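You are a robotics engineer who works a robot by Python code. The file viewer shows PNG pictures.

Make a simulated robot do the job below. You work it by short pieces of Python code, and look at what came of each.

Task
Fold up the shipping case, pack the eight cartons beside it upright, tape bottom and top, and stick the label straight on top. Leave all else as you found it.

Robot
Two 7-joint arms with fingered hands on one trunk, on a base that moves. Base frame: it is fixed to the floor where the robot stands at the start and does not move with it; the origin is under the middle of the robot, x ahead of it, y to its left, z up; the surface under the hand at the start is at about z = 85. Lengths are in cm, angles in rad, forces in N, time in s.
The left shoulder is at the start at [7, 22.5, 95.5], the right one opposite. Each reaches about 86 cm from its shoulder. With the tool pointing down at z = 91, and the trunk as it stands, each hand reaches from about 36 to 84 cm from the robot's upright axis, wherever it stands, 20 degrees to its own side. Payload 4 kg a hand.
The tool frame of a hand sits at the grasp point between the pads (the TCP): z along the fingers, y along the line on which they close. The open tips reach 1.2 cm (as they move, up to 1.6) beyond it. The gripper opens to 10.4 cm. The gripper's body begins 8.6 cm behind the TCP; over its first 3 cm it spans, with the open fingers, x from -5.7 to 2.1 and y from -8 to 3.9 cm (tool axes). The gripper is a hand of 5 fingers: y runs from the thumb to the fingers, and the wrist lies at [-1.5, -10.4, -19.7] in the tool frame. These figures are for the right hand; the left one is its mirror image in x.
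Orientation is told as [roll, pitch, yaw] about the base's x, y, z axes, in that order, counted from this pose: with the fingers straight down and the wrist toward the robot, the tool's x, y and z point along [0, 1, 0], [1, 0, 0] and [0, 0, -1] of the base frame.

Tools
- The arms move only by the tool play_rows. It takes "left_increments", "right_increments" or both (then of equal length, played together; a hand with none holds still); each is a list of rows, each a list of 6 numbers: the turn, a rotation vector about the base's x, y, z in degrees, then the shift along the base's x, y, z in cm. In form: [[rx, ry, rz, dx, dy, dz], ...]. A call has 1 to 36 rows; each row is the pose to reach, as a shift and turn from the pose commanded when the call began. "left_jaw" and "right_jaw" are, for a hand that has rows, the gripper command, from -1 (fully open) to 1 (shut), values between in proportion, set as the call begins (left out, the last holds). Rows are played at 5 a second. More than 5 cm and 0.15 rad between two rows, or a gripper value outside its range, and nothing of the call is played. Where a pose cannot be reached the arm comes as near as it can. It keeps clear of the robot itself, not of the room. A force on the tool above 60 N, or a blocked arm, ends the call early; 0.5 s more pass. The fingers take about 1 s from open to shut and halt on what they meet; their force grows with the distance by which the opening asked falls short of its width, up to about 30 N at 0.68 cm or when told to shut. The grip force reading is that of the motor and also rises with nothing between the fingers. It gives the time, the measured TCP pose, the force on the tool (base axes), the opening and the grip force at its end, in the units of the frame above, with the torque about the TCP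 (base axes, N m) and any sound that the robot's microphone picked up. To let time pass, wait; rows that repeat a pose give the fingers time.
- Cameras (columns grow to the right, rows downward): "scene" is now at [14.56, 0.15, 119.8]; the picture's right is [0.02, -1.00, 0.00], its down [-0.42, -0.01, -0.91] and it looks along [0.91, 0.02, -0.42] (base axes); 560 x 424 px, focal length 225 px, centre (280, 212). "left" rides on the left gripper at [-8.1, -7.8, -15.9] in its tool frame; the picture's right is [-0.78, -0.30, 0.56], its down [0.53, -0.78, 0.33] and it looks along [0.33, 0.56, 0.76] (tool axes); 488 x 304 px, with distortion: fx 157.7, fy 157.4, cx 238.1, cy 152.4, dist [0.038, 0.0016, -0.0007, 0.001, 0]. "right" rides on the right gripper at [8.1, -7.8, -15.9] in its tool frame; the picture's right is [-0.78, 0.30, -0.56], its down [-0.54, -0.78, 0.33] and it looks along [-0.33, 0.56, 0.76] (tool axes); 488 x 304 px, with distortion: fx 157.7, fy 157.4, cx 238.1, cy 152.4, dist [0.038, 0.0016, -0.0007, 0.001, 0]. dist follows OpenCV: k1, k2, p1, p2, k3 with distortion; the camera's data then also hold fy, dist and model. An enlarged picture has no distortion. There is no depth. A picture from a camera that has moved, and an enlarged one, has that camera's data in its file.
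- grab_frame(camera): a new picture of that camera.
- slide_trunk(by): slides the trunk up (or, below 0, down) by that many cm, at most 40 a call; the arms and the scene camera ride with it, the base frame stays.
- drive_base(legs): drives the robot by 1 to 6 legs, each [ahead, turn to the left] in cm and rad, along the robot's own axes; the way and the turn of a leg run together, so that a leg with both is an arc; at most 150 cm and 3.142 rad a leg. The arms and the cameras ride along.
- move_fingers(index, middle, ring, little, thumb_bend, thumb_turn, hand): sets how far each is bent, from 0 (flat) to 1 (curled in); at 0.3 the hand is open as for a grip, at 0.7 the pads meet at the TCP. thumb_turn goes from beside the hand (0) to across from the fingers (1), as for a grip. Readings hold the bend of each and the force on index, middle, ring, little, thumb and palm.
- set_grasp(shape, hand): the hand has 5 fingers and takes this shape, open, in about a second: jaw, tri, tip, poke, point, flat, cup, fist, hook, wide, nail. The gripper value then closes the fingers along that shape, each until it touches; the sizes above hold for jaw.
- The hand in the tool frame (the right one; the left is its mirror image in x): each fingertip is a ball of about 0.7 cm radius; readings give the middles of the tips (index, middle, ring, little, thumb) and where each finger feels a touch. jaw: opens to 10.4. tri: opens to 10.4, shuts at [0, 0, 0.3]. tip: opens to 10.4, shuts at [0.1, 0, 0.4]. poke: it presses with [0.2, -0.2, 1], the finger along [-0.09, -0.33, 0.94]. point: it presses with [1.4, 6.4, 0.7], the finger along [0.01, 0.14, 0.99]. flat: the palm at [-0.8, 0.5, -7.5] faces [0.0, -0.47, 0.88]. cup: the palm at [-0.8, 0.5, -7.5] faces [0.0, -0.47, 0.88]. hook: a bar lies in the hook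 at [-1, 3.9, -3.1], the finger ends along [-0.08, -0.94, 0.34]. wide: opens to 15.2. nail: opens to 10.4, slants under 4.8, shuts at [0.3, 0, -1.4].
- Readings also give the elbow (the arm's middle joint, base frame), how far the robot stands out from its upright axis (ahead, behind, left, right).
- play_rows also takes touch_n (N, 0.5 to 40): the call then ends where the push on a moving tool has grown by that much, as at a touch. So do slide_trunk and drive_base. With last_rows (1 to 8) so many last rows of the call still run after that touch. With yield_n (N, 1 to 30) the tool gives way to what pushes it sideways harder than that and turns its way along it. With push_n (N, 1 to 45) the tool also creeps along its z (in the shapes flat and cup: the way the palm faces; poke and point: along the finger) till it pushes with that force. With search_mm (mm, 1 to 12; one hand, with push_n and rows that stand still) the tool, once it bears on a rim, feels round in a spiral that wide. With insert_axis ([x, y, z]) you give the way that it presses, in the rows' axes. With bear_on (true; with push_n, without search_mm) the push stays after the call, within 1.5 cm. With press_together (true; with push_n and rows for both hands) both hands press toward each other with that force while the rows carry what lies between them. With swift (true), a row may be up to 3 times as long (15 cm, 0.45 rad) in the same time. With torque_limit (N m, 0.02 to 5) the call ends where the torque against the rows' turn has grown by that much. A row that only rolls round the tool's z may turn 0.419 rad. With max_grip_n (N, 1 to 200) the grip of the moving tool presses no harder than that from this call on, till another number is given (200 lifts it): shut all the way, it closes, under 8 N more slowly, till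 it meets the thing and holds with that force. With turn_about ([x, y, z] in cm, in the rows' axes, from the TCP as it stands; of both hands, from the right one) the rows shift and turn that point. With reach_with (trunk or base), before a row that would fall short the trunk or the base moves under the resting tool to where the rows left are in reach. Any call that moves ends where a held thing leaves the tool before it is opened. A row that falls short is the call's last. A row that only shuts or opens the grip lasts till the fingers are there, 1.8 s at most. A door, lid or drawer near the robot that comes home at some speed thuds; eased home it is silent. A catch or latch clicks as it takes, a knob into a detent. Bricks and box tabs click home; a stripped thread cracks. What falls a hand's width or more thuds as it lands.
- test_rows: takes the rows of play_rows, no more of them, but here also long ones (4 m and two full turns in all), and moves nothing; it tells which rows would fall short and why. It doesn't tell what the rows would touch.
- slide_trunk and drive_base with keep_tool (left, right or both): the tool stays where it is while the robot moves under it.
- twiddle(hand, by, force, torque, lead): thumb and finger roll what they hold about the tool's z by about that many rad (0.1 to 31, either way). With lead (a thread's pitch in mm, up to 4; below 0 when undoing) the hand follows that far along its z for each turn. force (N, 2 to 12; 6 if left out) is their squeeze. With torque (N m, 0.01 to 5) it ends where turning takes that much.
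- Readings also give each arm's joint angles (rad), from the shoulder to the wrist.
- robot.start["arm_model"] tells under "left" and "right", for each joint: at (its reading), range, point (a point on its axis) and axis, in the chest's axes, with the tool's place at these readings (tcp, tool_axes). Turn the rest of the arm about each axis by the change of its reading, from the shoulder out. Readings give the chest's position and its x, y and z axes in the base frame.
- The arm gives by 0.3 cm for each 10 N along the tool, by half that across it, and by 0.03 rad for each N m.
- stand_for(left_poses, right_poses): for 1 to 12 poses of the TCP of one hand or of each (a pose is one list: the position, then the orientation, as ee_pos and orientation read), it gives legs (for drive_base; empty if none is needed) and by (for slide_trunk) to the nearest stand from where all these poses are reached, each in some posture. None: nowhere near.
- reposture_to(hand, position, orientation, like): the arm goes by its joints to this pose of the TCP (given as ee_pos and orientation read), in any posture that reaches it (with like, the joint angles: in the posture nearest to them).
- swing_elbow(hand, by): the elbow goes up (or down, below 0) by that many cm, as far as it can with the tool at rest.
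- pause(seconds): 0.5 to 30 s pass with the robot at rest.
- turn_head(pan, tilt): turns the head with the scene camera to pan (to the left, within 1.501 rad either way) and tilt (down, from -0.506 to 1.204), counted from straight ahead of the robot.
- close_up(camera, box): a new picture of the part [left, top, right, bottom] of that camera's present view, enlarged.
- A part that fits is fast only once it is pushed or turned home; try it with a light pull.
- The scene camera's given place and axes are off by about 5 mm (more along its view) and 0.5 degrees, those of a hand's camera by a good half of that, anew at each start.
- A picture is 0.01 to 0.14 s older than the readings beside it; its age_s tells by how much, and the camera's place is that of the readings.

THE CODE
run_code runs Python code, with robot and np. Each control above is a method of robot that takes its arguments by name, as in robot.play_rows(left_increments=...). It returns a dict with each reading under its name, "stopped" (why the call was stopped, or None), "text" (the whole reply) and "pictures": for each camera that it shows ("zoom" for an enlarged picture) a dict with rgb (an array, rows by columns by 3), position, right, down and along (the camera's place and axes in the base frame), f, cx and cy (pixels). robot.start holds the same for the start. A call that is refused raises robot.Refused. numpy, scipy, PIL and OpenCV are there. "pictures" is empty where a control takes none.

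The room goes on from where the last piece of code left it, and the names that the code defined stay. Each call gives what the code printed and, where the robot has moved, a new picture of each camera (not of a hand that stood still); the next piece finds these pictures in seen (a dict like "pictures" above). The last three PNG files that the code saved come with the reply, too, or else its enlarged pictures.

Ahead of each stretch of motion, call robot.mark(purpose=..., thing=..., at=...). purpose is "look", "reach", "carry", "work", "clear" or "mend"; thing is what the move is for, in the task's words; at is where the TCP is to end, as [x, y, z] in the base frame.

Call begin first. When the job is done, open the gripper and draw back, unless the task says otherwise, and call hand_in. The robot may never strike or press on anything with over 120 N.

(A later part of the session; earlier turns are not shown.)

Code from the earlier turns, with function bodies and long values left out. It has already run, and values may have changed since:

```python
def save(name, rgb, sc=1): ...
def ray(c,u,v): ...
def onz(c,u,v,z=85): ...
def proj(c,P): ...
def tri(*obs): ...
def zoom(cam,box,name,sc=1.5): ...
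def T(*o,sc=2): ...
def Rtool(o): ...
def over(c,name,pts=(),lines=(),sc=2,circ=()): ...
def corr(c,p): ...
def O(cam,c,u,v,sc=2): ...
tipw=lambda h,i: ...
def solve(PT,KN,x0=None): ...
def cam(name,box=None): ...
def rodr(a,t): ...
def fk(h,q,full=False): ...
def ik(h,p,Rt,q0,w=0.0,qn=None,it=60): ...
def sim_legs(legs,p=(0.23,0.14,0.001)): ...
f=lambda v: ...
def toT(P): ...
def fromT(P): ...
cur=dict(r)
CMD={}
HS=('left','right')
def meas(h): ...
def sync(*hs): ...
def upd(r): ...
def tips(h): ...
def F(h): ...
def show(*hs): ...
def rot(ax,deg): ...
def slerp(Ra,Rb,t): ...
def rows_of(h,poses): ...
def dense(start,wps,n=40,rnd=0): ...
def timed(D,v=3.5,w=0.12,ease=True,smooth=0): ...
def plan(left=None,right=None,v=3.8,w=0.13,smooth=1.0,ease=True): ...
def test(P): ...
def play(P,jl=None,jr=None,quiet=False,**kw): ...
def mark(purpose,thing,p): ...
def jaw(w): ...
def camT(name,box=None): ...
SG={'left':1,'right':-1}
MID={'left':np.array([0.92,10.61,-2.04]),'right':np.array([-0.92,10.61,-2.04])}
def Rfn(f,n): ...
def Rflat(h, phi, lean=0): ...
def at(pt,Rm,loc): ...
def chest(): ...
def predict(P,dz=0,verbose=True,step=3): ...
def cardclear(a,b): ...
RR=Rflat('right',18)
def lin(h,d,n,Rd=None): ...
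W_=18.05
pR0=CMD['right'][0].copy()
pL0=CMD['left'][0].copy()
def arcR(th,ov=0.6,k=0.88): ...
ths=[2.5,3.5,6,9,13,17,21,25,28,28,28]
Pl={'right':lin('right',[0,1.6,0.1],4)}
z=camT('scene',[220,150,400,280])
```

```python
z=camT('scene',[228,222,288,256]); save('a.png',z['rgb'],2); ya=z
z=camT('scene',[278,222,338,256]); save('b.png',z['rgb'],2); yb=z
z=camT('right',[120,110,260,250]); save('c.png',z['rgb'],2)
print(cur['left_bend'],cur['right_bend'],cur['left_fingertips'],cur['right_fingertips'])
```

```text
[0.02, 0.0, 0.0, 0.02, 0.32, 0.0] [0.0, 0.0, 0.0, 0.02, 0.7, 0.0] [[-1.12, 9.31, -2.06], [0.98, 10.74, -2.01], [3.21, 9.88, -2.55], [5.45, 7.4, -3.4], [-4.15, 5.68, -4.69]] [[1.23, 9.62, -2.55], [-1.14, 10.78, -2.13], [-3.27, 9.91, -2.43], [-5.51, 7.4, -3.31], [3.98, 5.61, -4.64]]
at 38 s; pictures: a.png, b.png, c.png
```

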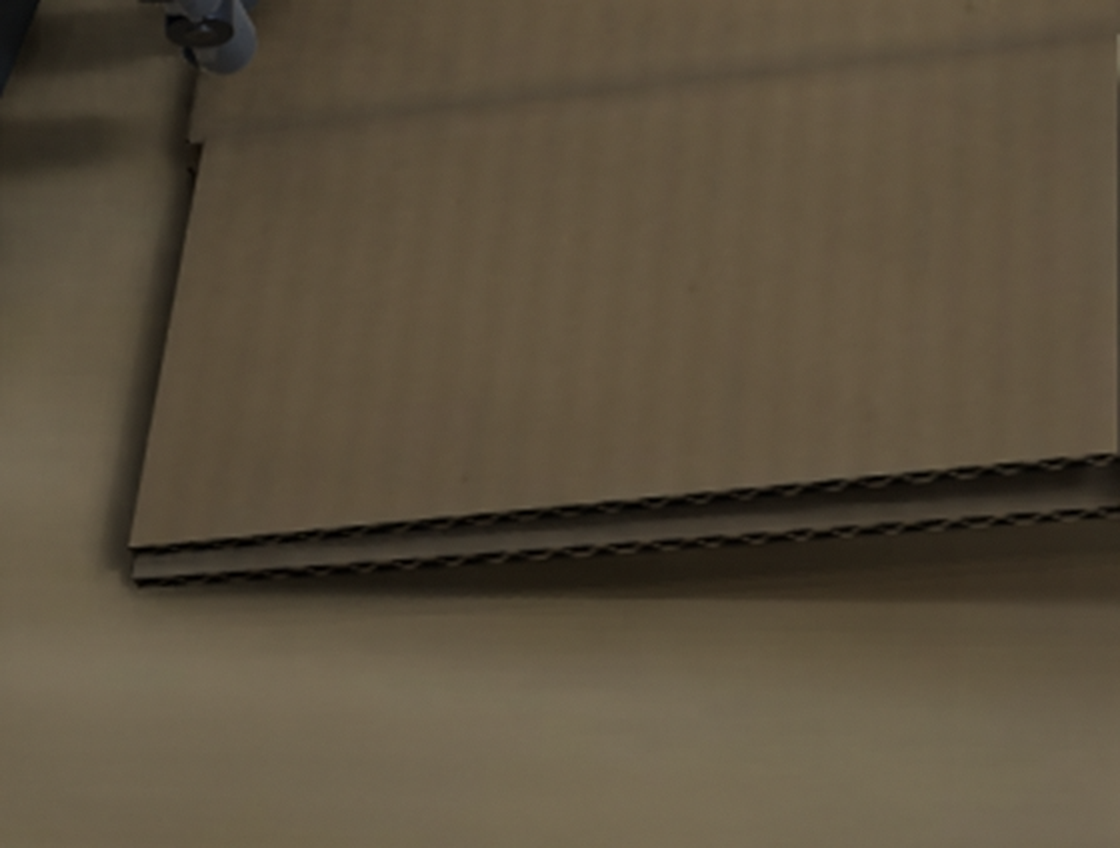

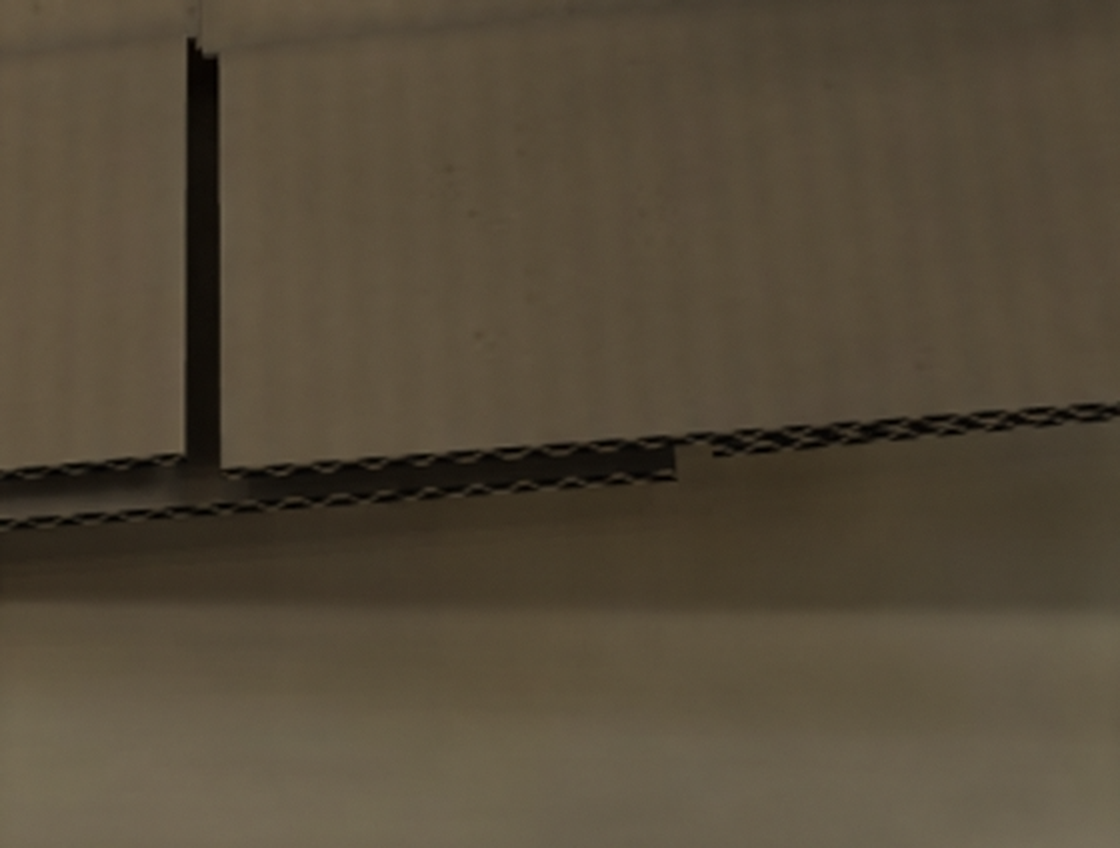

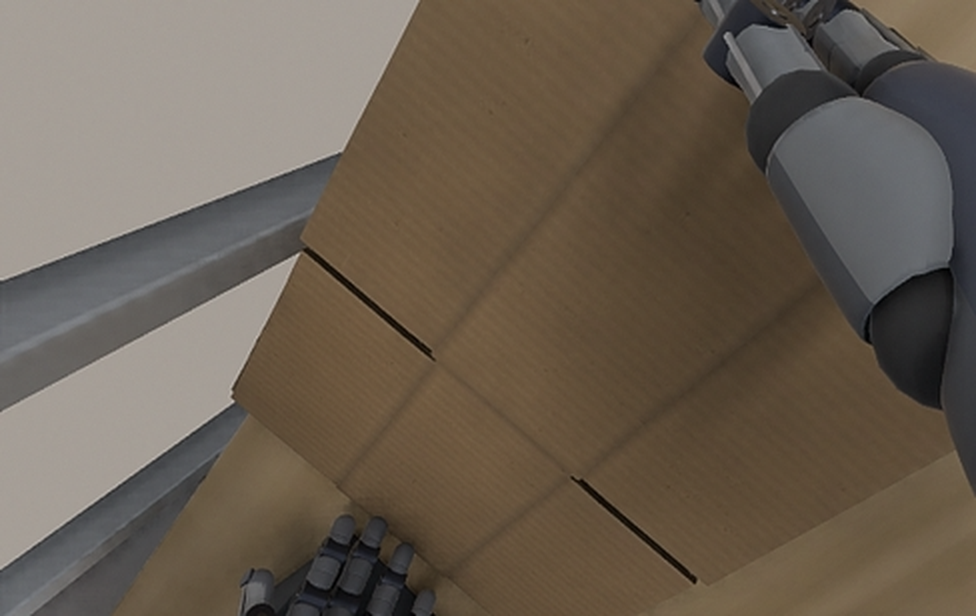

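```python
RL_=CMD['left'][1]
wr=[(pR0+[0,2.0,6.6],RR),(pR0+[0,1.0,3.5],RR),(pR0+[0,0.6,0.1],RR),(pR0+[0,-0.9,0.15],RR)]
Pl=plan(right=wr,v=1.3,smooth=0.3)
n=len(Pl['right']); pl=CMD['left'][0]
Pl['left']=[(pl+np.array([0,0.8,0.3])*np.clip((i-(n-3))/2,0,1),RL_) for i in range(n)]
mark('mend','shipping case',Pl['right'][-1][0]); play(Pl)
print(tips('left')[1:3],tips('right')[1:3])
h1=camT('scene',[230,160,390,281]); save('a.png',h1['rgb'],2)
```

```text
r p [ 80.7  -37.33  94.56] err [ 0.11 -0.05  0.21] 0.1deg F [ 0.68 -0.2   0.  ] w 0.0 ff [0.1, 0.1, 0.0, 0.0, 0.0, 0.0] el [ 43.19 -56.73 113.72] q [0.962, 0.731, -0.96, 1.126, -1.676, 1.134, -1.443]
l p [80.43 -4.43 94.28] err [ 0.15 -0.15  0.04] 0.1deg F [ 0.1  -0.02  2.  ] w 0.0 ff [0.0, 1.8, 0.1, 0.1, 0.0, 0.1] el [ 45.58  21.99 110.61] q [0.941, 0.445, -0.923, 1.19, 1.175, -1.168, 1.972]
[[81.86  1.22 86.27]
 [79.69  2.32 86.13]] [[ 82.32 -43.89  86.23]
 [ 79.88 -44.03  86.34]]
at 40 s; pictures: scene, right, a.png
```

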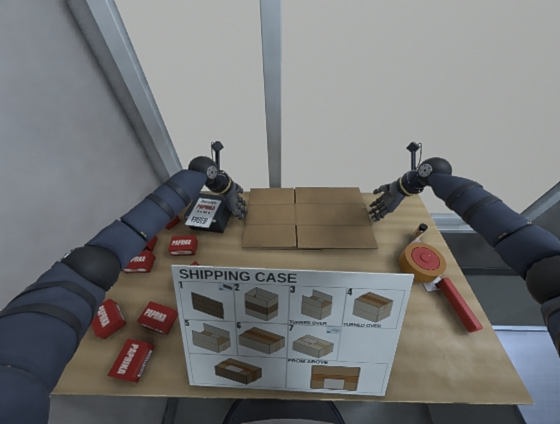

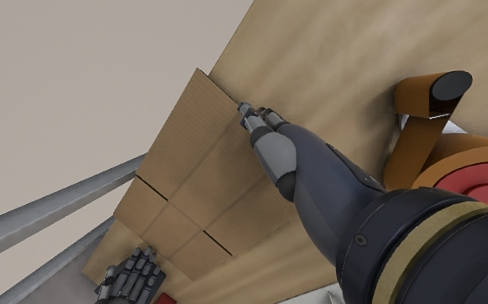

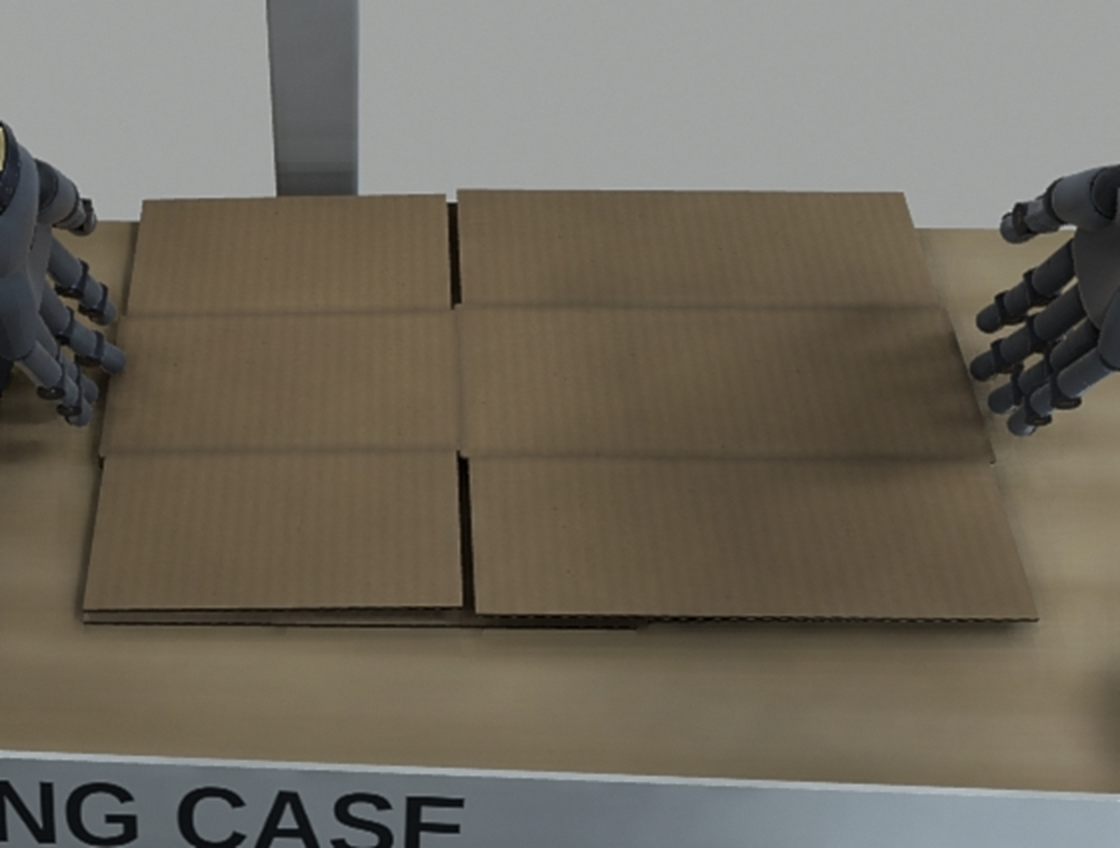

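```python
mark('reach','shipping case',CMD['left'][0]+[0,0,11])
upd(robot.slide_trunk(by=11)); sync()
def Rwedge(inc,psi=22,h='left'):
    a=np.radians(inc); f0=np.array([np.cos(a),0,-np.sin(a)]); n=np.array([-np.sin(a),0,-np.cos(a)])
    f=f0*np.cos(np.radians(psi))+np.array([0,-SG[h],0])*np.sin(np.radians(psi))
    return Rfn(f,n)
RW=Rwedge(55)
pw=at([65.0,-20.8,87.5],RW,MID['left'])
print(np.array(cur['left_fingertips'])@RW.T+pw[0], RW@[-8.1,-7.8,-15.9]+pw[0])
RH=Rflat('right',20,lean=15)
Pl=plan(left=[at([72,-12,99],slerp(CMD['left'][1],RW,.6),MID['left']),at([65.0,-20.8,93],RW,MID['left']),pw],right=[at([83,-36,97],RH,MID['right']),at([83.5,-29,92],RH,MID['right']),at([83.5,-29,88.3],RH,MID['right'])])
print(test(Pl)); _=predict(Pl,step=2); show()
```

```text
[[ 63.46 -22.26  88.66]
 [ 64.9  -20.79  87.3 ]
 [ 64.98 -18.31  87.41]
 [ 63.79 -15.32  88.61]
 [ 60.95 -23.4   93.32]] [ 53.86 -20.63 109.6 ]
every row is in reach
l 1 e0.0 el [ 44.78  22.84 121.03] wr [ 71.11   6.4  122.34] card 9.9 [ 0.92  0.48 -0.96  1.31  1.17 -1.18  1.88]
l 3 e0.0 el [ 44.26  23.32 120.71] wr [ 68.35   3.78 122.44] card 8.9 [ 0.9   0.5  -1.01  1.45  1.15 -1.19  1.76]
l 5 e0.0 el [ 44.19  23.27 120.57] wr [ 65.52   0.79 122.66] card 7.7 [ 0.9   0.5  -1.08  1.56  1.12 -1.21  1.64]
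l 7 e0.0 el [ 44.51  22.65 120.5 ] wr [ 62.59  -2.5  122.84] card 6.5 [ 0.91  0.48 -1.15  1.66  1.07 -1.23  1.54]
l 9 e0.0 el [ 44.7   21.71 120.05] wr [ 60.25  -5.17 121.29] card 4.8 [ 0.9   0.45 -1.23  1.69  1.02 -1.22  1.39]
l 11 e0.0 el [ 44.83  20.51 119.42] wr [ 57.99  -7.63 118.88] card 2.8 [ 0.9   0.41 -1.33  1.7   0.96 -1.19  1.23]
l 13 e0.0 el [ 44.89  18.9  118.59] wr [ 55.87 -10.02 115.74] card 0.6 [ 0.88  0.36 -1.43  1.67  0.89 -1.14  1.07]
l 15 e0.0 el [ 43.77  17.99 116.86] wr [ 55.47 -10.19 111.01] card -2.4 [ 0.82  0.33 -1.46  1.56  0.84 -1.05  1.04]
r 1 e0.0 el [ 43.37 -56.51 124.3 ] wr [ 73.63 -49.76 122.26] card 18.1 [ 0.95  0.72 -0.93  1.12 -1.64  1.13 -1.48]
r 3 e0.0 el [ 43.47 -55.99 123.73] wr [ 73.77 -49.44 121.59] card 17.4 [ 0.93  0.7  -0.91  1.1  -1.59  1.12 -1.52]
r 5 e0.0 el [ 43.6  -55.38 123.14] wr [ 73.93 -49.07 120.85] card 16.7 [ 0.91  0.68 -0.88  1.08 -1.54  1.11 -1.57]
r 7 e0.0 el [ 43.77 -54.64 122.5 ] wr [ 74.14 -48.57 119.96] card 15.9 [ 0.9   0.65 -0.86  1.06 -1.5   1.11 -1.62]
r 9 e0.0 el [ 44.19 -53.38 121.71] wr [ 74.34 -46.59 118.47] card 14.5 [ 0.89  0.6  -0.87  1.04 -1.5   1.08 -1.62]
r 11 e0.0 el [ 44.73 -51.71 120.86] wr [ 74.52 -44.   116.61] card 12.6 [ 0.88  0.55 -0.89  1.01 -1.53  1.03 -1.62]
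r 13 e0.0 el [ 45.2  -49.82 119.97] wr [ 74.68 -41.82 114.27] card 10.5 [ 0.87  0.48 -0.9   0.94 -1.54  0.99 -1.64]
r 15 e0.0 el [ 45.41 -48.09 119.07] wr [ 74.7  -41.48 111.11] card 8.7 [ 0.85  0.43 -0.89  0.83 -1.53  0.96 -1.74]
l p [ 80.33  -4.35 105.22] err [0. 0. 0.] 0.0deg F [-0.72 -0.09 -0.1 ] w 0.0 ff [0.0, 0.1, 0.0, 0.0, 0.1, 0.0] el [ 45.74  22.04 121.4 ] q [0.941, 0.45, -0.923, 1.194, 1.182, -1.169, 1.972]
r p [ 80.72 -37.56 105.54] err [0. 0. 0.] 0.0deg F [ 0.3   0.66 -0.5 ] w 0.0 ff [0.0, 0.1, 0.0, 0.1, 0.0, 0.1] el [ 43.22 -56.63 124.76] q [0.96, 0.733, -0.951, 1.129, -1.681, 1.14, -1.442]
at 42 s; pictures: scene, right, left
```

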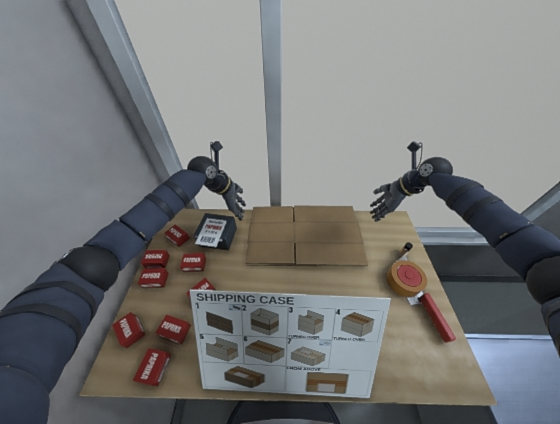

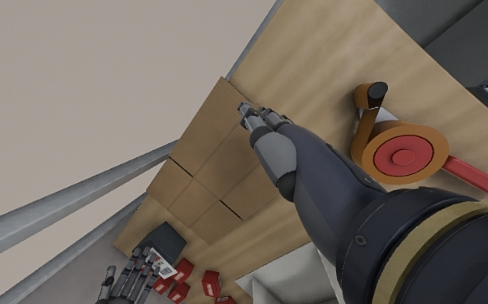

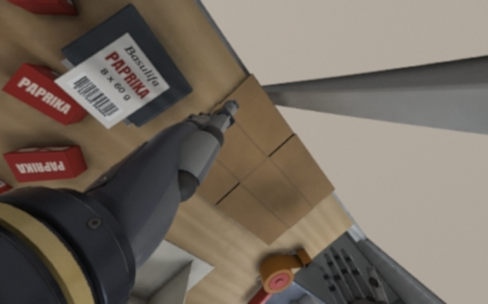

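```python
mark('reach','shipping case',CMD['left'][0])
upd(robot.swing_elbow(hand='left',by=14)); sync(); show('left')
RW=Rwedge(57)
pw=at([65.0,-20.8,87.5],RW,MID['left'])
Pl=plan(left=[at([72,-12,99],slerp(CMD['left'][1],RW,.6),MID['left']),at([65.0,-20.8,93],RW,MID['left']),pw])
print(test(Pl)); _=predict(Pl,step=2)
```

```text
l p [ 80.63  -4.26 105.27] err [0. 0. 0.] 0.0deg F [ 0.18 -0.13 -0.3 ] w 0.0 ff [0.1, 0.1, 0.0, 0.0, 0.1, 0.2] el [ 49.56  24.03 135.41] q [1.497, 0.51, -1.981, 1.192, 1.962, -0.646, 1.972]
every row is in reach
l 1 e0.0 el [ 49.57  24.11 135.86] wr [ 71.37   6.56 122.36] card 17.8 [ 1.51  0.52 -2.    1.3   1.9  -0.62  1.89]
l 3 e0.0 el [ 49.65  24.05 136.67] wr [ 68.67   3.99 122.49] card 16.6 [ 1.54  0.52 -2.04  1.43  1.8  -0.6   1.81]
l 5 e0.0 el [ 50.1   23.26 137.57] wr [ 65.92   1.01 122.74] card 15.5 [ 1.58  0.49 -2.07  1.54  1.7  -0.59  1.75]
l 7 e0.0 el [ 50.83  21.69 138.47] wr [ 63.07  -2.29 122.96] card 14.2 [ 1.61  0.44 -2.11  1.64  1.6  -0.59  1.7 ]
l 9 e0.0 el [ 51.65  19.57 138.12] wr [ 60.85  -5.   121.47] card 11.6 [ 1.6   0.37 -2.15  1.67  1.5  -0.58  1.61]
l 11 e0.0 el [ 52.41  16.97 137.15] wr [ 58.71  -7.54 119.13] card 8.6 [ 1.57  0.28 -2.19  1.67  1.4  -0.56  1.52]
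l 13 e0.0 el [ 52.95  13.87 135.53] wr [ 56.7  -10.02 116.04] card 5.4 [ 1.52  0.19 -2.24  1.64  1.3  -0.55  1.43]
l 15 e0.0 el [ 52.62  12.67 132.05] wr [ 56.3  -10.19 111.33] card 3.9 [ 1.42  0.15 -2.27  1.54  1.23 -0.5   1.44]
at 44 s; pictures: scene
```

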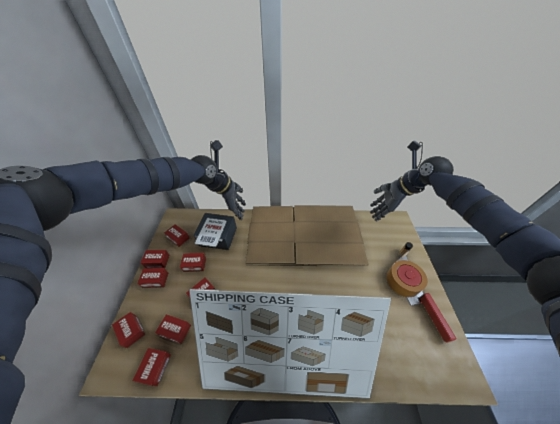

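```python
RH=Rflat('right',20,lean=15)
Pl=plan(left=[at([72,-12,99],slerp(CMD['left'][1],RW,.6),MID['left']),at([65.0,-20.8,93],RW,MID['left'])],right=[at([83,-36,95],RH,MID['right']),at([83.5,-29,88.6],RH,MID['right'])])
mark('reach','shipping case',Pl['left'][-1][0]); play(Pl)
upd(robot.move_fingers(little=0.6,hand='left'))
print(tips('left'),tips('right'))
h1=camT('scene',[225,190,385,311]); save('a.png',h1['rgb'],2)
```

```text
l p [ 54.77 -18.58  96.27] err [-0.1  -0.07  0.15] 0.1deg F [ 0.07 -0.21  0.2 ] w 0.0 ff [0.0, 0.1, 0.1, 0.1, 0.0, 0.0] el [ 52.57  14.78 135.18] q [1.485, 0.216, -2.178, 1.669, 1.251, -0.614, 1.429]
r p [ 81.32 -24.69  98.16] err [ 0.2  -0.05  0.  ] 0.4deg F [-0.25 -0.97 -0.4 ] w 0.0 ff [0.1, 0.1, 0.1, 0.0, 0.1, 0.0] el [ 45.6  -47.79 119.56] q [0.853, 0.417, -0.894, 0.806, -1.517, 0.962, -1.752]
[[ 63.44 -22.34  94.42]
 [ 64.92 -20.87  93.18]
 [ 64.93 -18.4   93.12]
 [ 59.19 -14.72  94.23]
 [ 61.08 -23.49  99.15]] [[ 85.41 -29.31  90.28]
 [ 83.61 -28.99  88.52]
 [ 81.22 -29.15  88.5 ]
 [ 78.39 -29.62  90.21]
 [ 86.5  -30.46  95.33]]
at 49 s; pictures: scene, right, left, a.png
```

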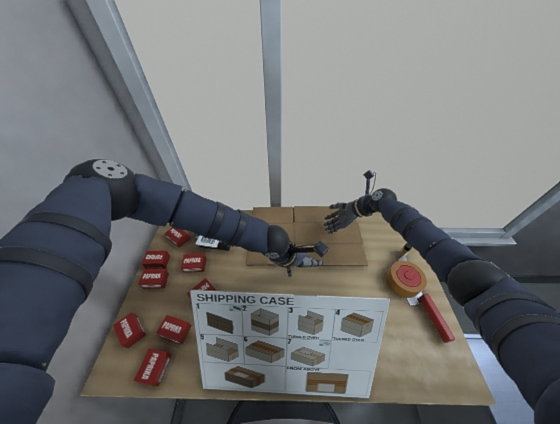

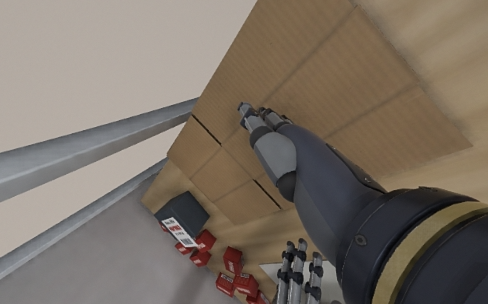

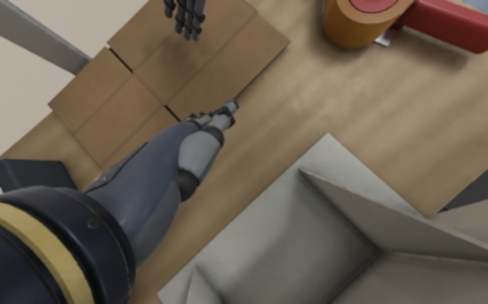

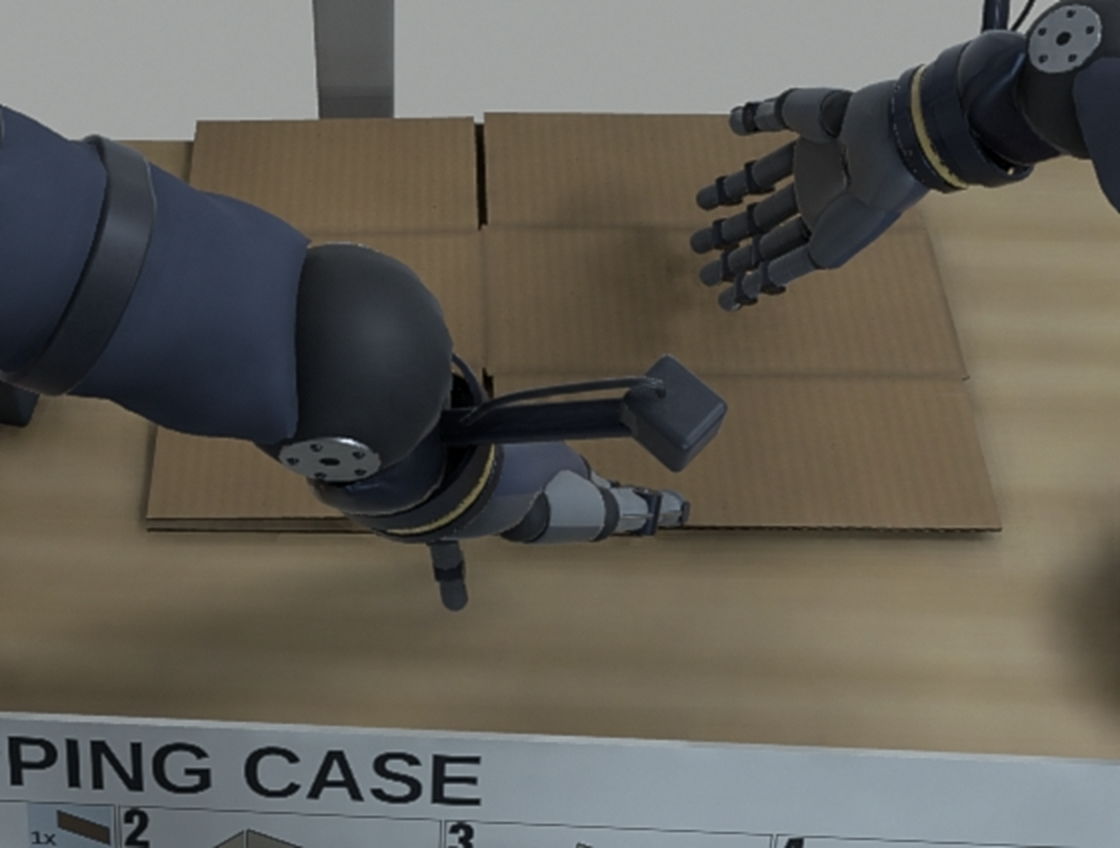

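```python
sync()
def tipto(h,i,pt,Rm=None):
    Rm=CMD[h][1] if Rm is None else Rm
    return at(pt,Rm,cur[h+'_fingertips'][i])
Pl=plan(left=[tipto('left',1,[65.6,-21,85.9],RW)],right=[tipto('right',1,[83.5,-23.2,87.6],RH)],v=2.2)
mark('reach','shipping case',Pl['left'][-1][0]); play(Pl)
sync()
play({'right':lin('right',[0,0,-1.6],8)},touch_n=4)
print(tips('left')[1:3],tips('right')[1:3])
h1=camT('left',[130,20,300,150]); save('a.png',h1['rgb'],2)
h2=camT('right',[240,150,400,290]); save('b.png',h2['rgb'],2)
```

```text
l p [ 55.39 -18.52  88.9 ] err [-0.11  0.2  -0.15] 0.3deg F [-0.48  0.17 -0.8 ] w 3.92 ff [0.0, 0.1, 0.1, 0.1, 0.1, 0.0] el [ 51.11  14.43 127.06] q [1.239, 0.215, -2.077, 1.463, 1.169, -0.63, 1.279]
r p [ 80.94 -18.85  97.19] err [-0.2  -0.01 -0.01] 0.3deg F [ 0.14 -0.43  0.3 ] w 0.0 ff [0.0, 0.0, 0.0, 0.0, 0.1, 0.0] el [ 46.08 -44.77 118.95] q [0.859, 0.325, -0.941, 0.798, -1.571, 0.897, -1.677]
STOP stopped in row 5 (right hand): the force on the tool changed by as much as was asked; the commanded pose now lies on the row's line, as far along as the tool got
r p [ 81.1  -19.02  96.82] err [0. 0. 0.] 0.0deg F [-0.45  0.37  2.  ] w 0.0 ff [0.1, 2.1, 0.1, 0.1, 0.0, 0.1] el [ 46.43 -44.6  118.6 ] q [0.86, 0.319, -0.942, 0.784, -1.569, 0.895, -1.686]
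[[ 65.44 -20.84  85.81]
 [ 65.45 -18.37  85.75]] [[ 83.48 -23.16  87.23]
 [ 81.16 -23.58  87.3 ]]
at 51 s; pictures: scene, right, left, a.png, b.png
```

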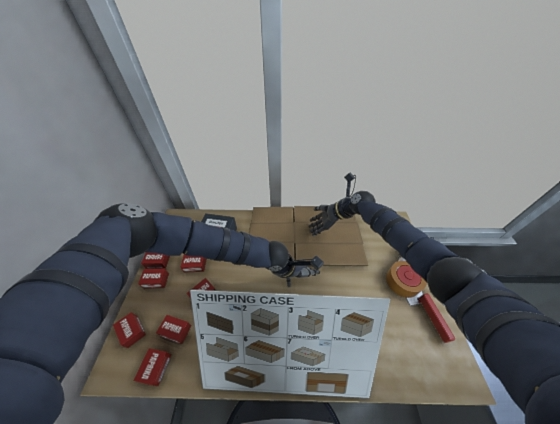

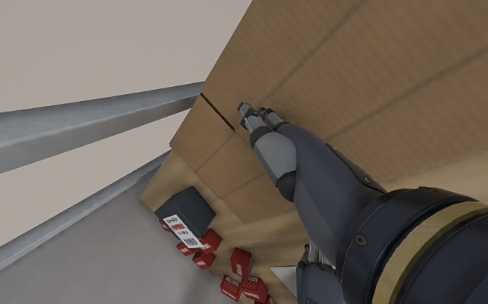

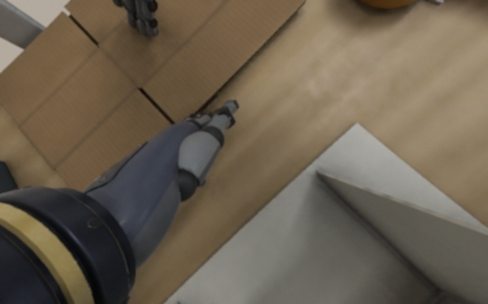

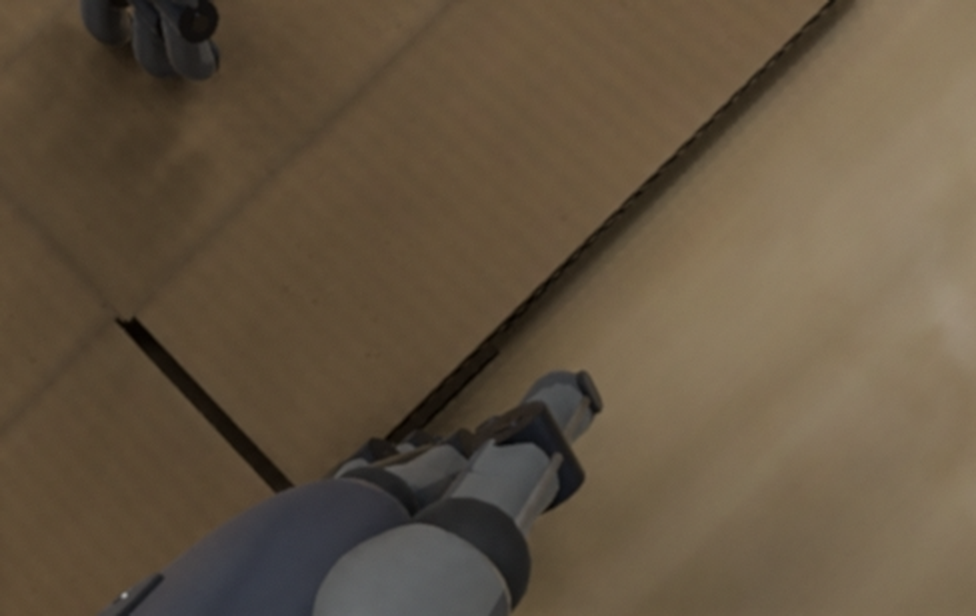

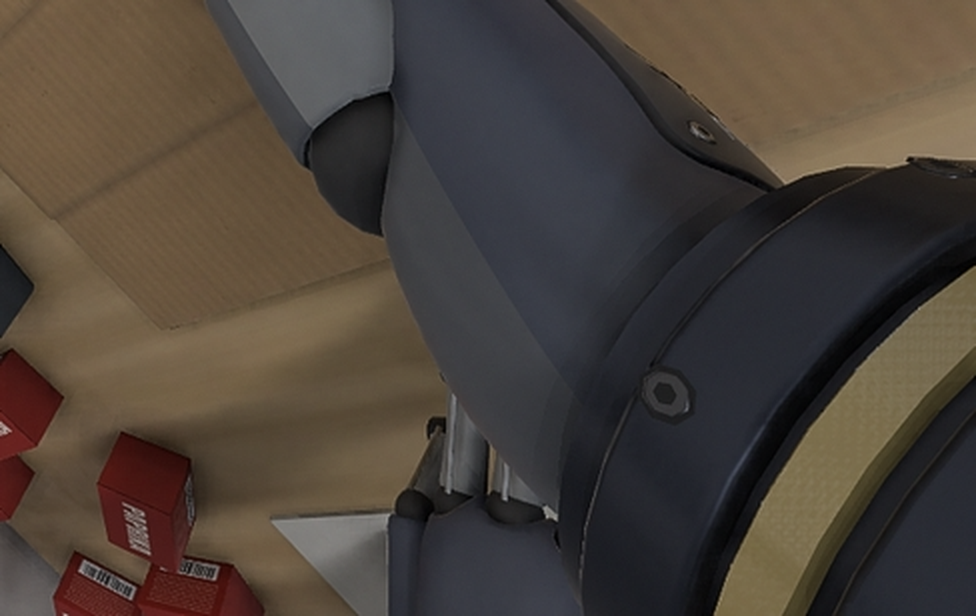

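```python
mark('work','shipping case',CMD['left'][0]+[1.4,0,0])
Pl={'right':lin('right',[0,0,-0.35],2),'left':lin('left',[0.6,0,0.03],2)}
Pl['right']+=[Pl['right'][-1]]*4; p,Rm=Pl['left'][-1]; Pl['left']+=[(p+[min(0.3*(i+1),0.8),0,0],Rm) for i in range(4)]
play(Pl)
print(tips('left')[1:3],tips('right')[1:3],cur.get('left_touch'),cur['left_bend'])
h1=camT('left',[130,20,300,150]); save('a.png',h1['rgb'],2)
```

```text
r p [ 81.06 -18.64  96.8 ] err [-0.03  0.38  0.33] 0.4deg F [-0.97  0.96  6.9 ] w 0.0 ff [0.0, 7.1, 0.0, 0.1, 0.0, 0.0] el [ 46.42 -44.23 118.79] q [0.862, 0.309, -0.946, 0.768, -1.574, 0.887, -1.691]
l p [ 56.54 -18.59  88.95] err [-0.25 -0.07  0.02] 0.2deg F [-1.54  0.54  0.8 ] w 3.92 ff [0.1, 0.9, 1.4, 0.1, 0.0, 0.0] el [ 50.22  14.75 126.46] q [1.204, 0.22, -2.016, 1.412, 1.206, -0.661, 1.187]
[[ 66.55 -20.85  85.66]
 [ 66.38 -18.43  85.69]] [[ 83.63 -23.01  87.29]
 [ 81.16 -23.26  87.31]] [None, [1.18, 10.93, -2.46], [3.69, 10.07, -2.94], None, None] [0.01, 0.01, 0.01, 0.6, 0.33, 0.05]
at 53 s; pictures: scene, left, a.png
```

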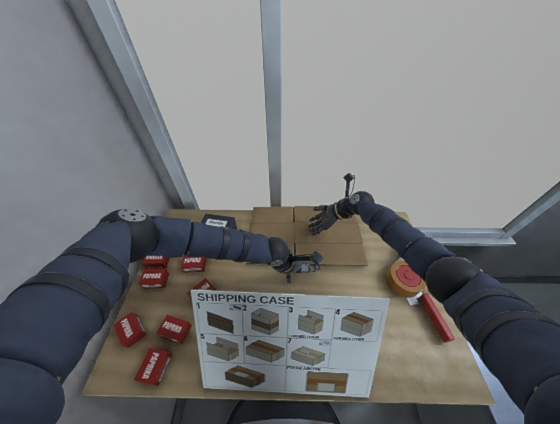

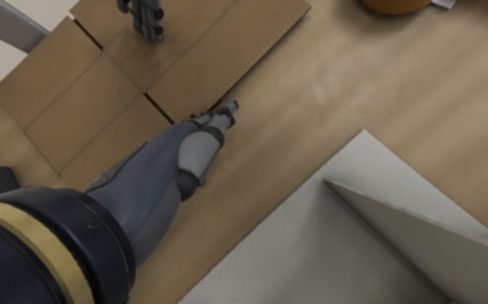

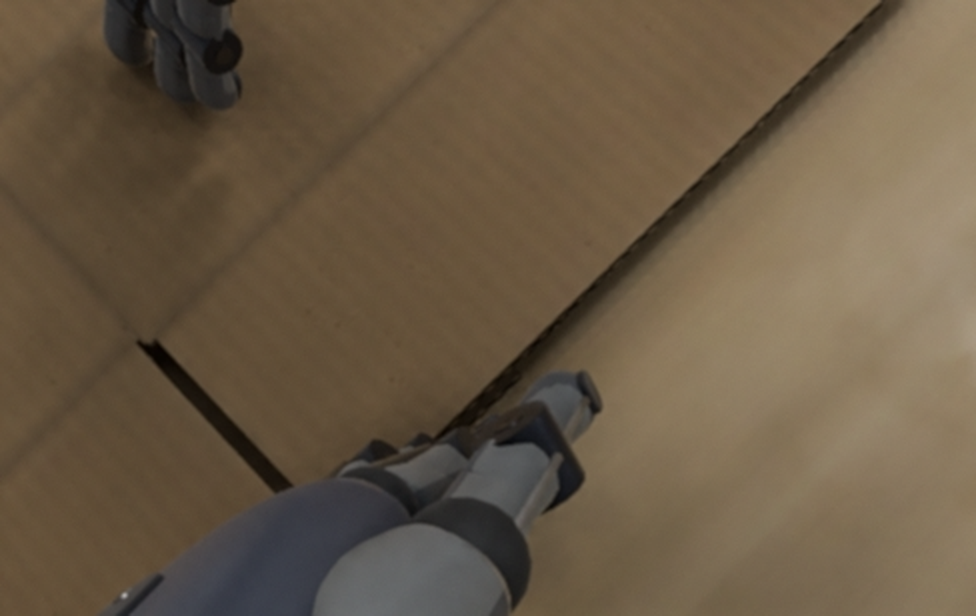

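```python
p,Rm=meas('left'); print([p+Rm@np.array(t) for t in cur['left_touch'] if t is not None])
pw0=CMD['left'][0].copy()
bs=[2,5,9,14,19,24,29,32,32,32]
Pl={'left':[(pw0+[9*(1-np.cos(np.radians(b)))+min(0.5,0.2*(i+1)),0,9*np.sin(np.radians(b))],RW) for i,b in enumerate(bs)]}
mark('work','shipping case',Pl['left'][-1][0]); play(Pl); show('right')
print(tips('left')[1:3],cur.get('left_touch'),cur['left_bend'])
h1=camT('left',[110,0,330,160]); save('a.png',h1['rgb'],2)
h2=camT('scene',[235,190,385,300]); save('b.png',h2['rgb'],2)
```

```text
[array([ 67.2 , -20.67,  85.97]), array([ 67.23, -17.98,  85.96])]
l p [ 58.39 -18.54  93.8 ] err [-0.27 -0.02  0.1 ] 0.3deg F [ 1.25  0.21 -0.7 ] w 3.92 ff [0.1, 0.0, 0.0, 0.0, 0.1, 0.0] el [ 51.33  15.82 129.23] q [1.286, 0.251, -1.962, 1.471, 1.286, -0.737, 1.143]
r p [ 81.31 -18.73  96.84] err [0.21 0.28 0.37] 0.9deg F [1.39 0.5  7.  ] w 0.0 ff [0.0, 7.2, 0.0, 0.0, 0.0, 0.0] el [ 46.42 -44.23 118.79] q [0.862, 0.309, -0.941, 0.768, -1.571, 0.881, -1.705]
[[ 68.   -20.74  90.36]
 [ 68.49 -18.41  90.71]] None [0.01, 0.01, 0.0, 0.6, 0.33, 0.05]
at 56 s; pictures: scene, left, a.png, b.png
```

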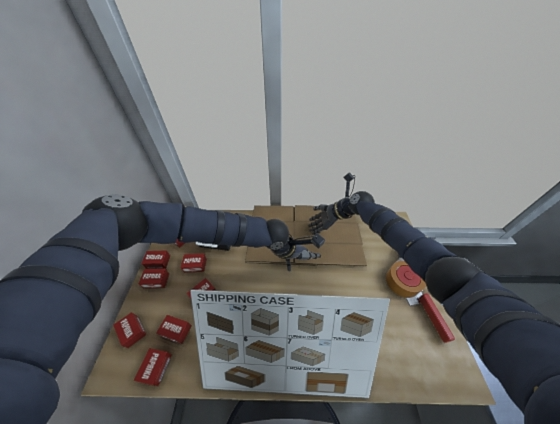

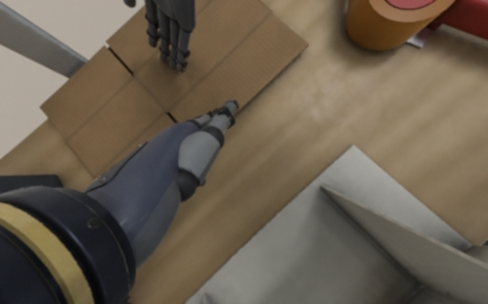

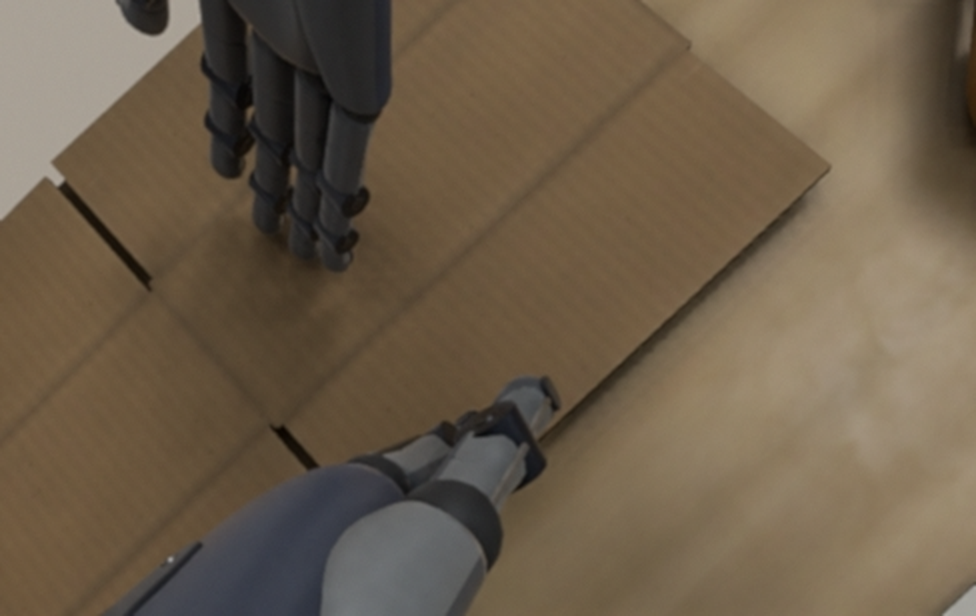

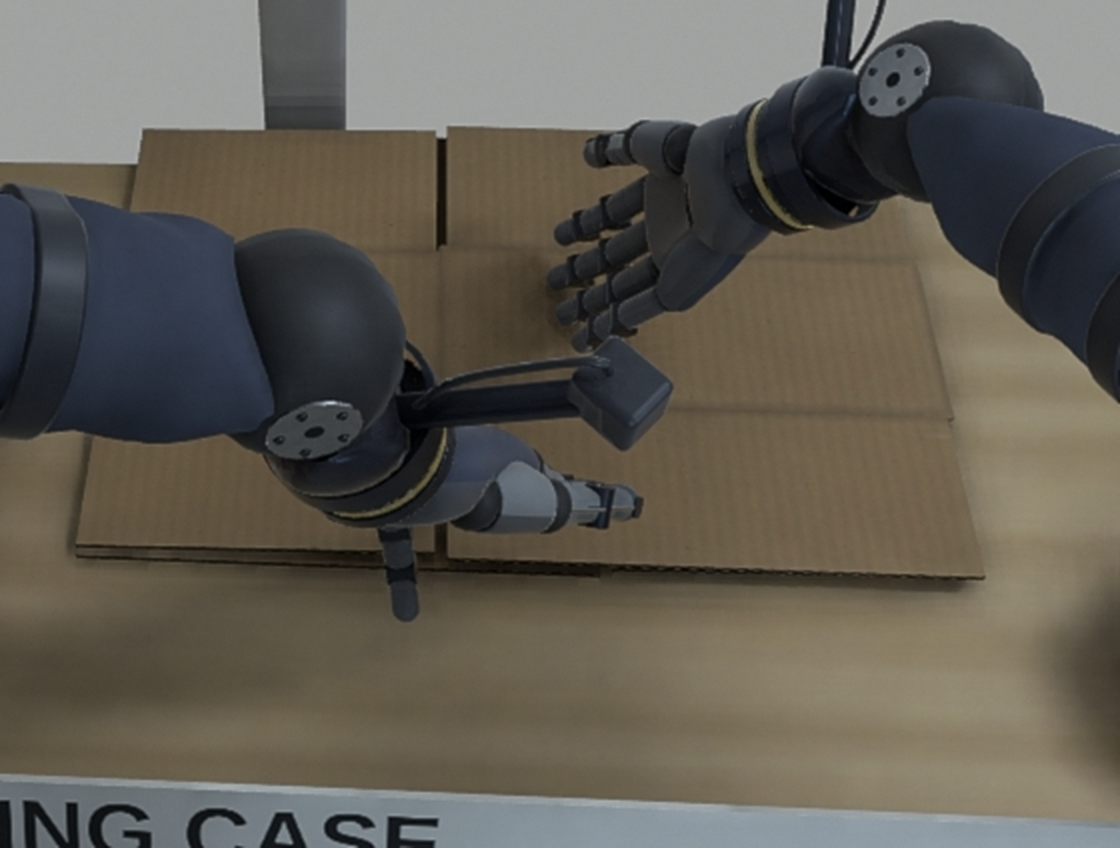

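```python
print(onz(h2,77/2,545/2,85.65),onz(h2,984/2,576/2,86.15),onz(h2,447/2,559/2,86.35))
sync('left')
Pl=plan(left=[tipto('left',1,[65.3,-26,89],RW),tipto('left',1,[65.7,-27.5,85.85],RW)],v=2.5,smooth=0.3)
mark('mend','shipping case',Pl['left'][-1][0]); play(Pl); sync('left')
dz=85.72-tips('left')[1][2]
Pl={'left':lin('left',[1.5,0,dz],5)}; Pl['left']+=[Pl['left'][-1]]*2
play(Pl); show('right')
def touches(h):
    p,Rm=meas(h); return [None if t is None else p+Rm@np.array(t) for t in (cur.get(h+'_touch') or [])]
print(tips('left')[1:3],touches('left'),cur['left_bend'])
h1=camT('left',[110,0,330,160]); save('a.png',h1['rgb'],2)
```

```text
[68.12  1.3  85.65] [ 67.34 -42.23  86.15] [ 67.45 -16.68  86.35]
l p [ 55.95 -25.41  89.23] err [-0.13 -0.06 -0.08] 0.2deg F [-0.86 -0.98  0.2 ] w 3.92 ff [0.0, 0.1, 0.0, 0.1, 0.0, 0.1] el [ 50.52   9.13 125.12] q [1.175, 0.051, -1.976, 1.293, 1.201, -0.719, 1.241]
l p [ 57.21 -25.47  89.25] err [-0.24 -0.06  0.06] 0.3deg F [-5.49 -0.17  0.5 ] w 3.93 ff [0.0, 1.0, 4.0, 0.0, 0.0, 0.0] el [ 50.46   8.7  124.84] q [1.168, 0.038, -1.955, 1.23, 1.265, -0.721, 1.154]
r p [ 81.15 -18.61  96.9 ] err [0.05 0.41 0.43] 1.1deg F [2.77 0.89 7.  ] w 0.0 ff [0.0, 7.0, 0.0, 0.0, 0.1, 0.0] el [ 46.32 -44.55 118.8 ] q [0.862, 0.314, -0.941, 0.78, -1.571, 0.883, -1.7]
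[[ 66.69 -27.6   85.71]
 [ 66.73 -25.28  85.9 ]] [None, array([ 67.31, -27.29,  85.9 ]), array([ 67.53, -24.91,  86.06]), None, None] [0.0, 0.01, 0.04, 0.6, 0.33, 0.05]
at 59 s; pictures: scene, left, a.png
```

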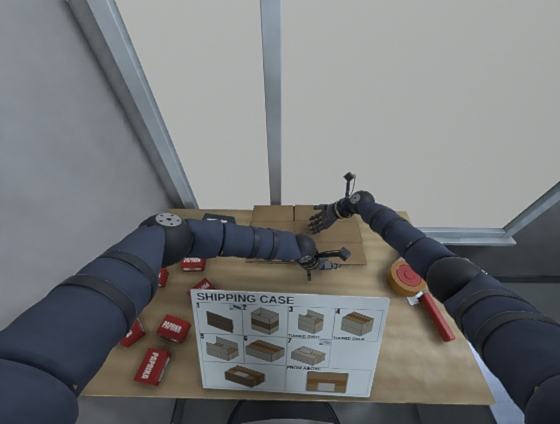

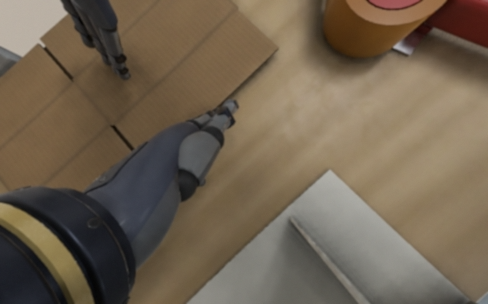

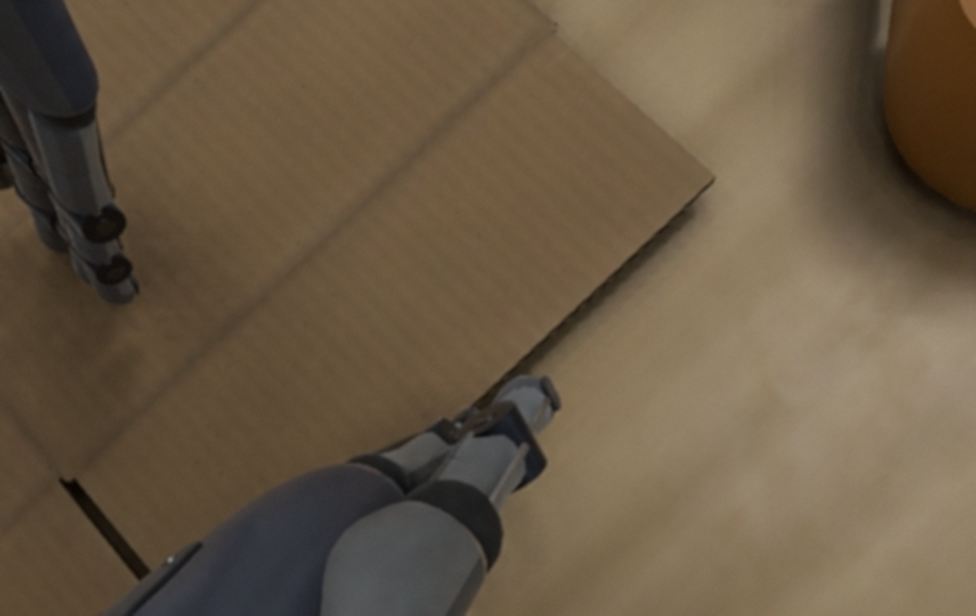

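```python
pw0=CMD['left'][0].copy()
Pl={'left':[(pw0+[x,0,z],RW) for x,z in [(0.05,0.3),(0.1,0.65),(0.15,1.0),(0.15,1.0),(0.15,1.0)]]}
mark('work','shipping case',Pl['left'][-1][0]); play(Pl); show('right')
print(tips('left')[1:3],touches('left'),cur['left_bend'])
h1=camT('left',[110,0,330,160]); save('a.png',h1['rgb'],2)
```

```text
l p [ 57.54 -25.57  90.09] err [-0.06 -0.16 -0.1 ] 0.9deg F [-4.87  0.54 -0.7 ] w 3.9 ff [0.1, 1.3, 3.2, 0.1, 0.1, 0.0] el [ 51.01   8.87 125.32] q [1.187, 0.04, -1.96, 1.239, 1.295, -0.726, 1.145]
r p [ 81.34 -18.76  96.83] err [0.24 0.26 0.36] 1.0deg F [ 2.17 -0.33  5.5 ] w 0.0 ff [0.0, 6.1, 0.1, 0.1, 0.0, 0.0] el [ 45.76 -44.25 118.82] q [0.86, 0.311, -0.941, 0.771, -1.571, 0.881, -1.707]
[[ 67.   -27.69  86.46]
 [ 67.03 -25.32  86.62]] [None, array([ 67.62, -27.19,  86.64]), array([ 67.66, -25.01,  86.76]), None, None] [0.01, 0.02, 0.04, 0.6, 0.33, 0.05]
at 60 s; pictures: scene, left, a.png
```

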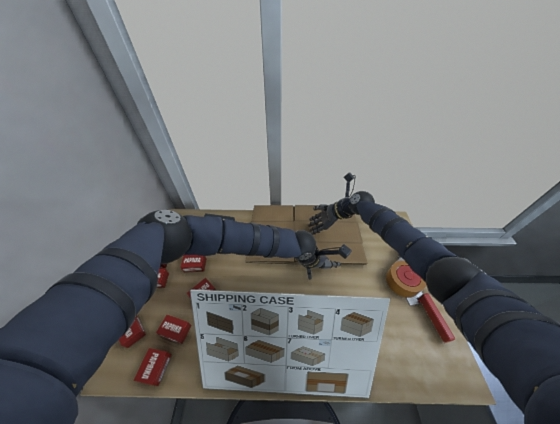

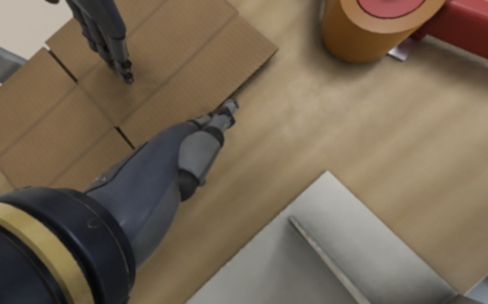

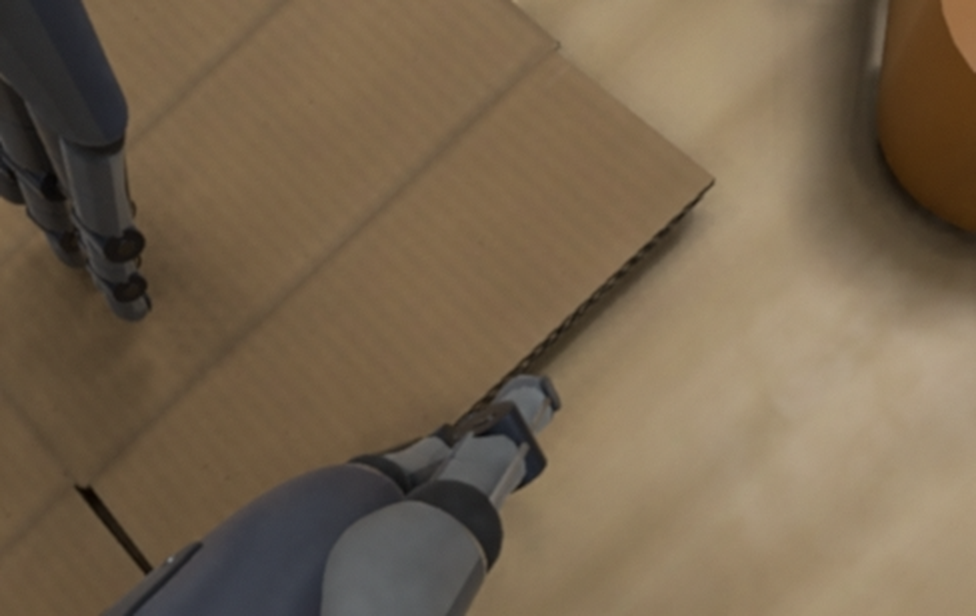

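```python
Pl={'left':[(pw0+[x,0,z],RW) for x,z in [(0.28,1.5),(0.42,2.1),(0.58,2.6),(0.58,2.6),(0.58,2.6)]]}
play(Pl); show('right')
print(tips('left')[1:3],touches('left'),cur['left_bend'])
h1=camT('left',[110,0,330,160]); save('a.png',h1['rgb'],2)
```

```text
l p [ 58.34 -25.5   91.74] err [ 0.31 -0.09 -0.05] 0.2deg F [-0.57 -0.42 -1.5 ] w 3.9 ff [0.0, 0.0, 0.1, 0.0, 0.0, 0.0] el [ 51.02   9.13 126.57] q [1.218, 0.051, -1.943, 1.264, 1.297, -0.749, 1.154]
r p [ 81.28 -18.62  96.91] err [0.18 0.4  0.44] 0.9deg F [ 0.4   0.65 10.1 ] w 0.0 ff [0.0, 9.0, 0.0, 0.0, 0.0, 0.0] el [ 46.29 -44.24 119.02] q [0.862, 0.311, -0.941, 0.773, -1.569, 0.883, -1.703]
[[ 68.05 -27.74  88.29]
 [ 68.35 -25.17  88.5 ]] [] [0.01, 0.0, 0.0, 0.6, 0.33, 0.05]
at 61 s; pictures: scene, left, a.png
```

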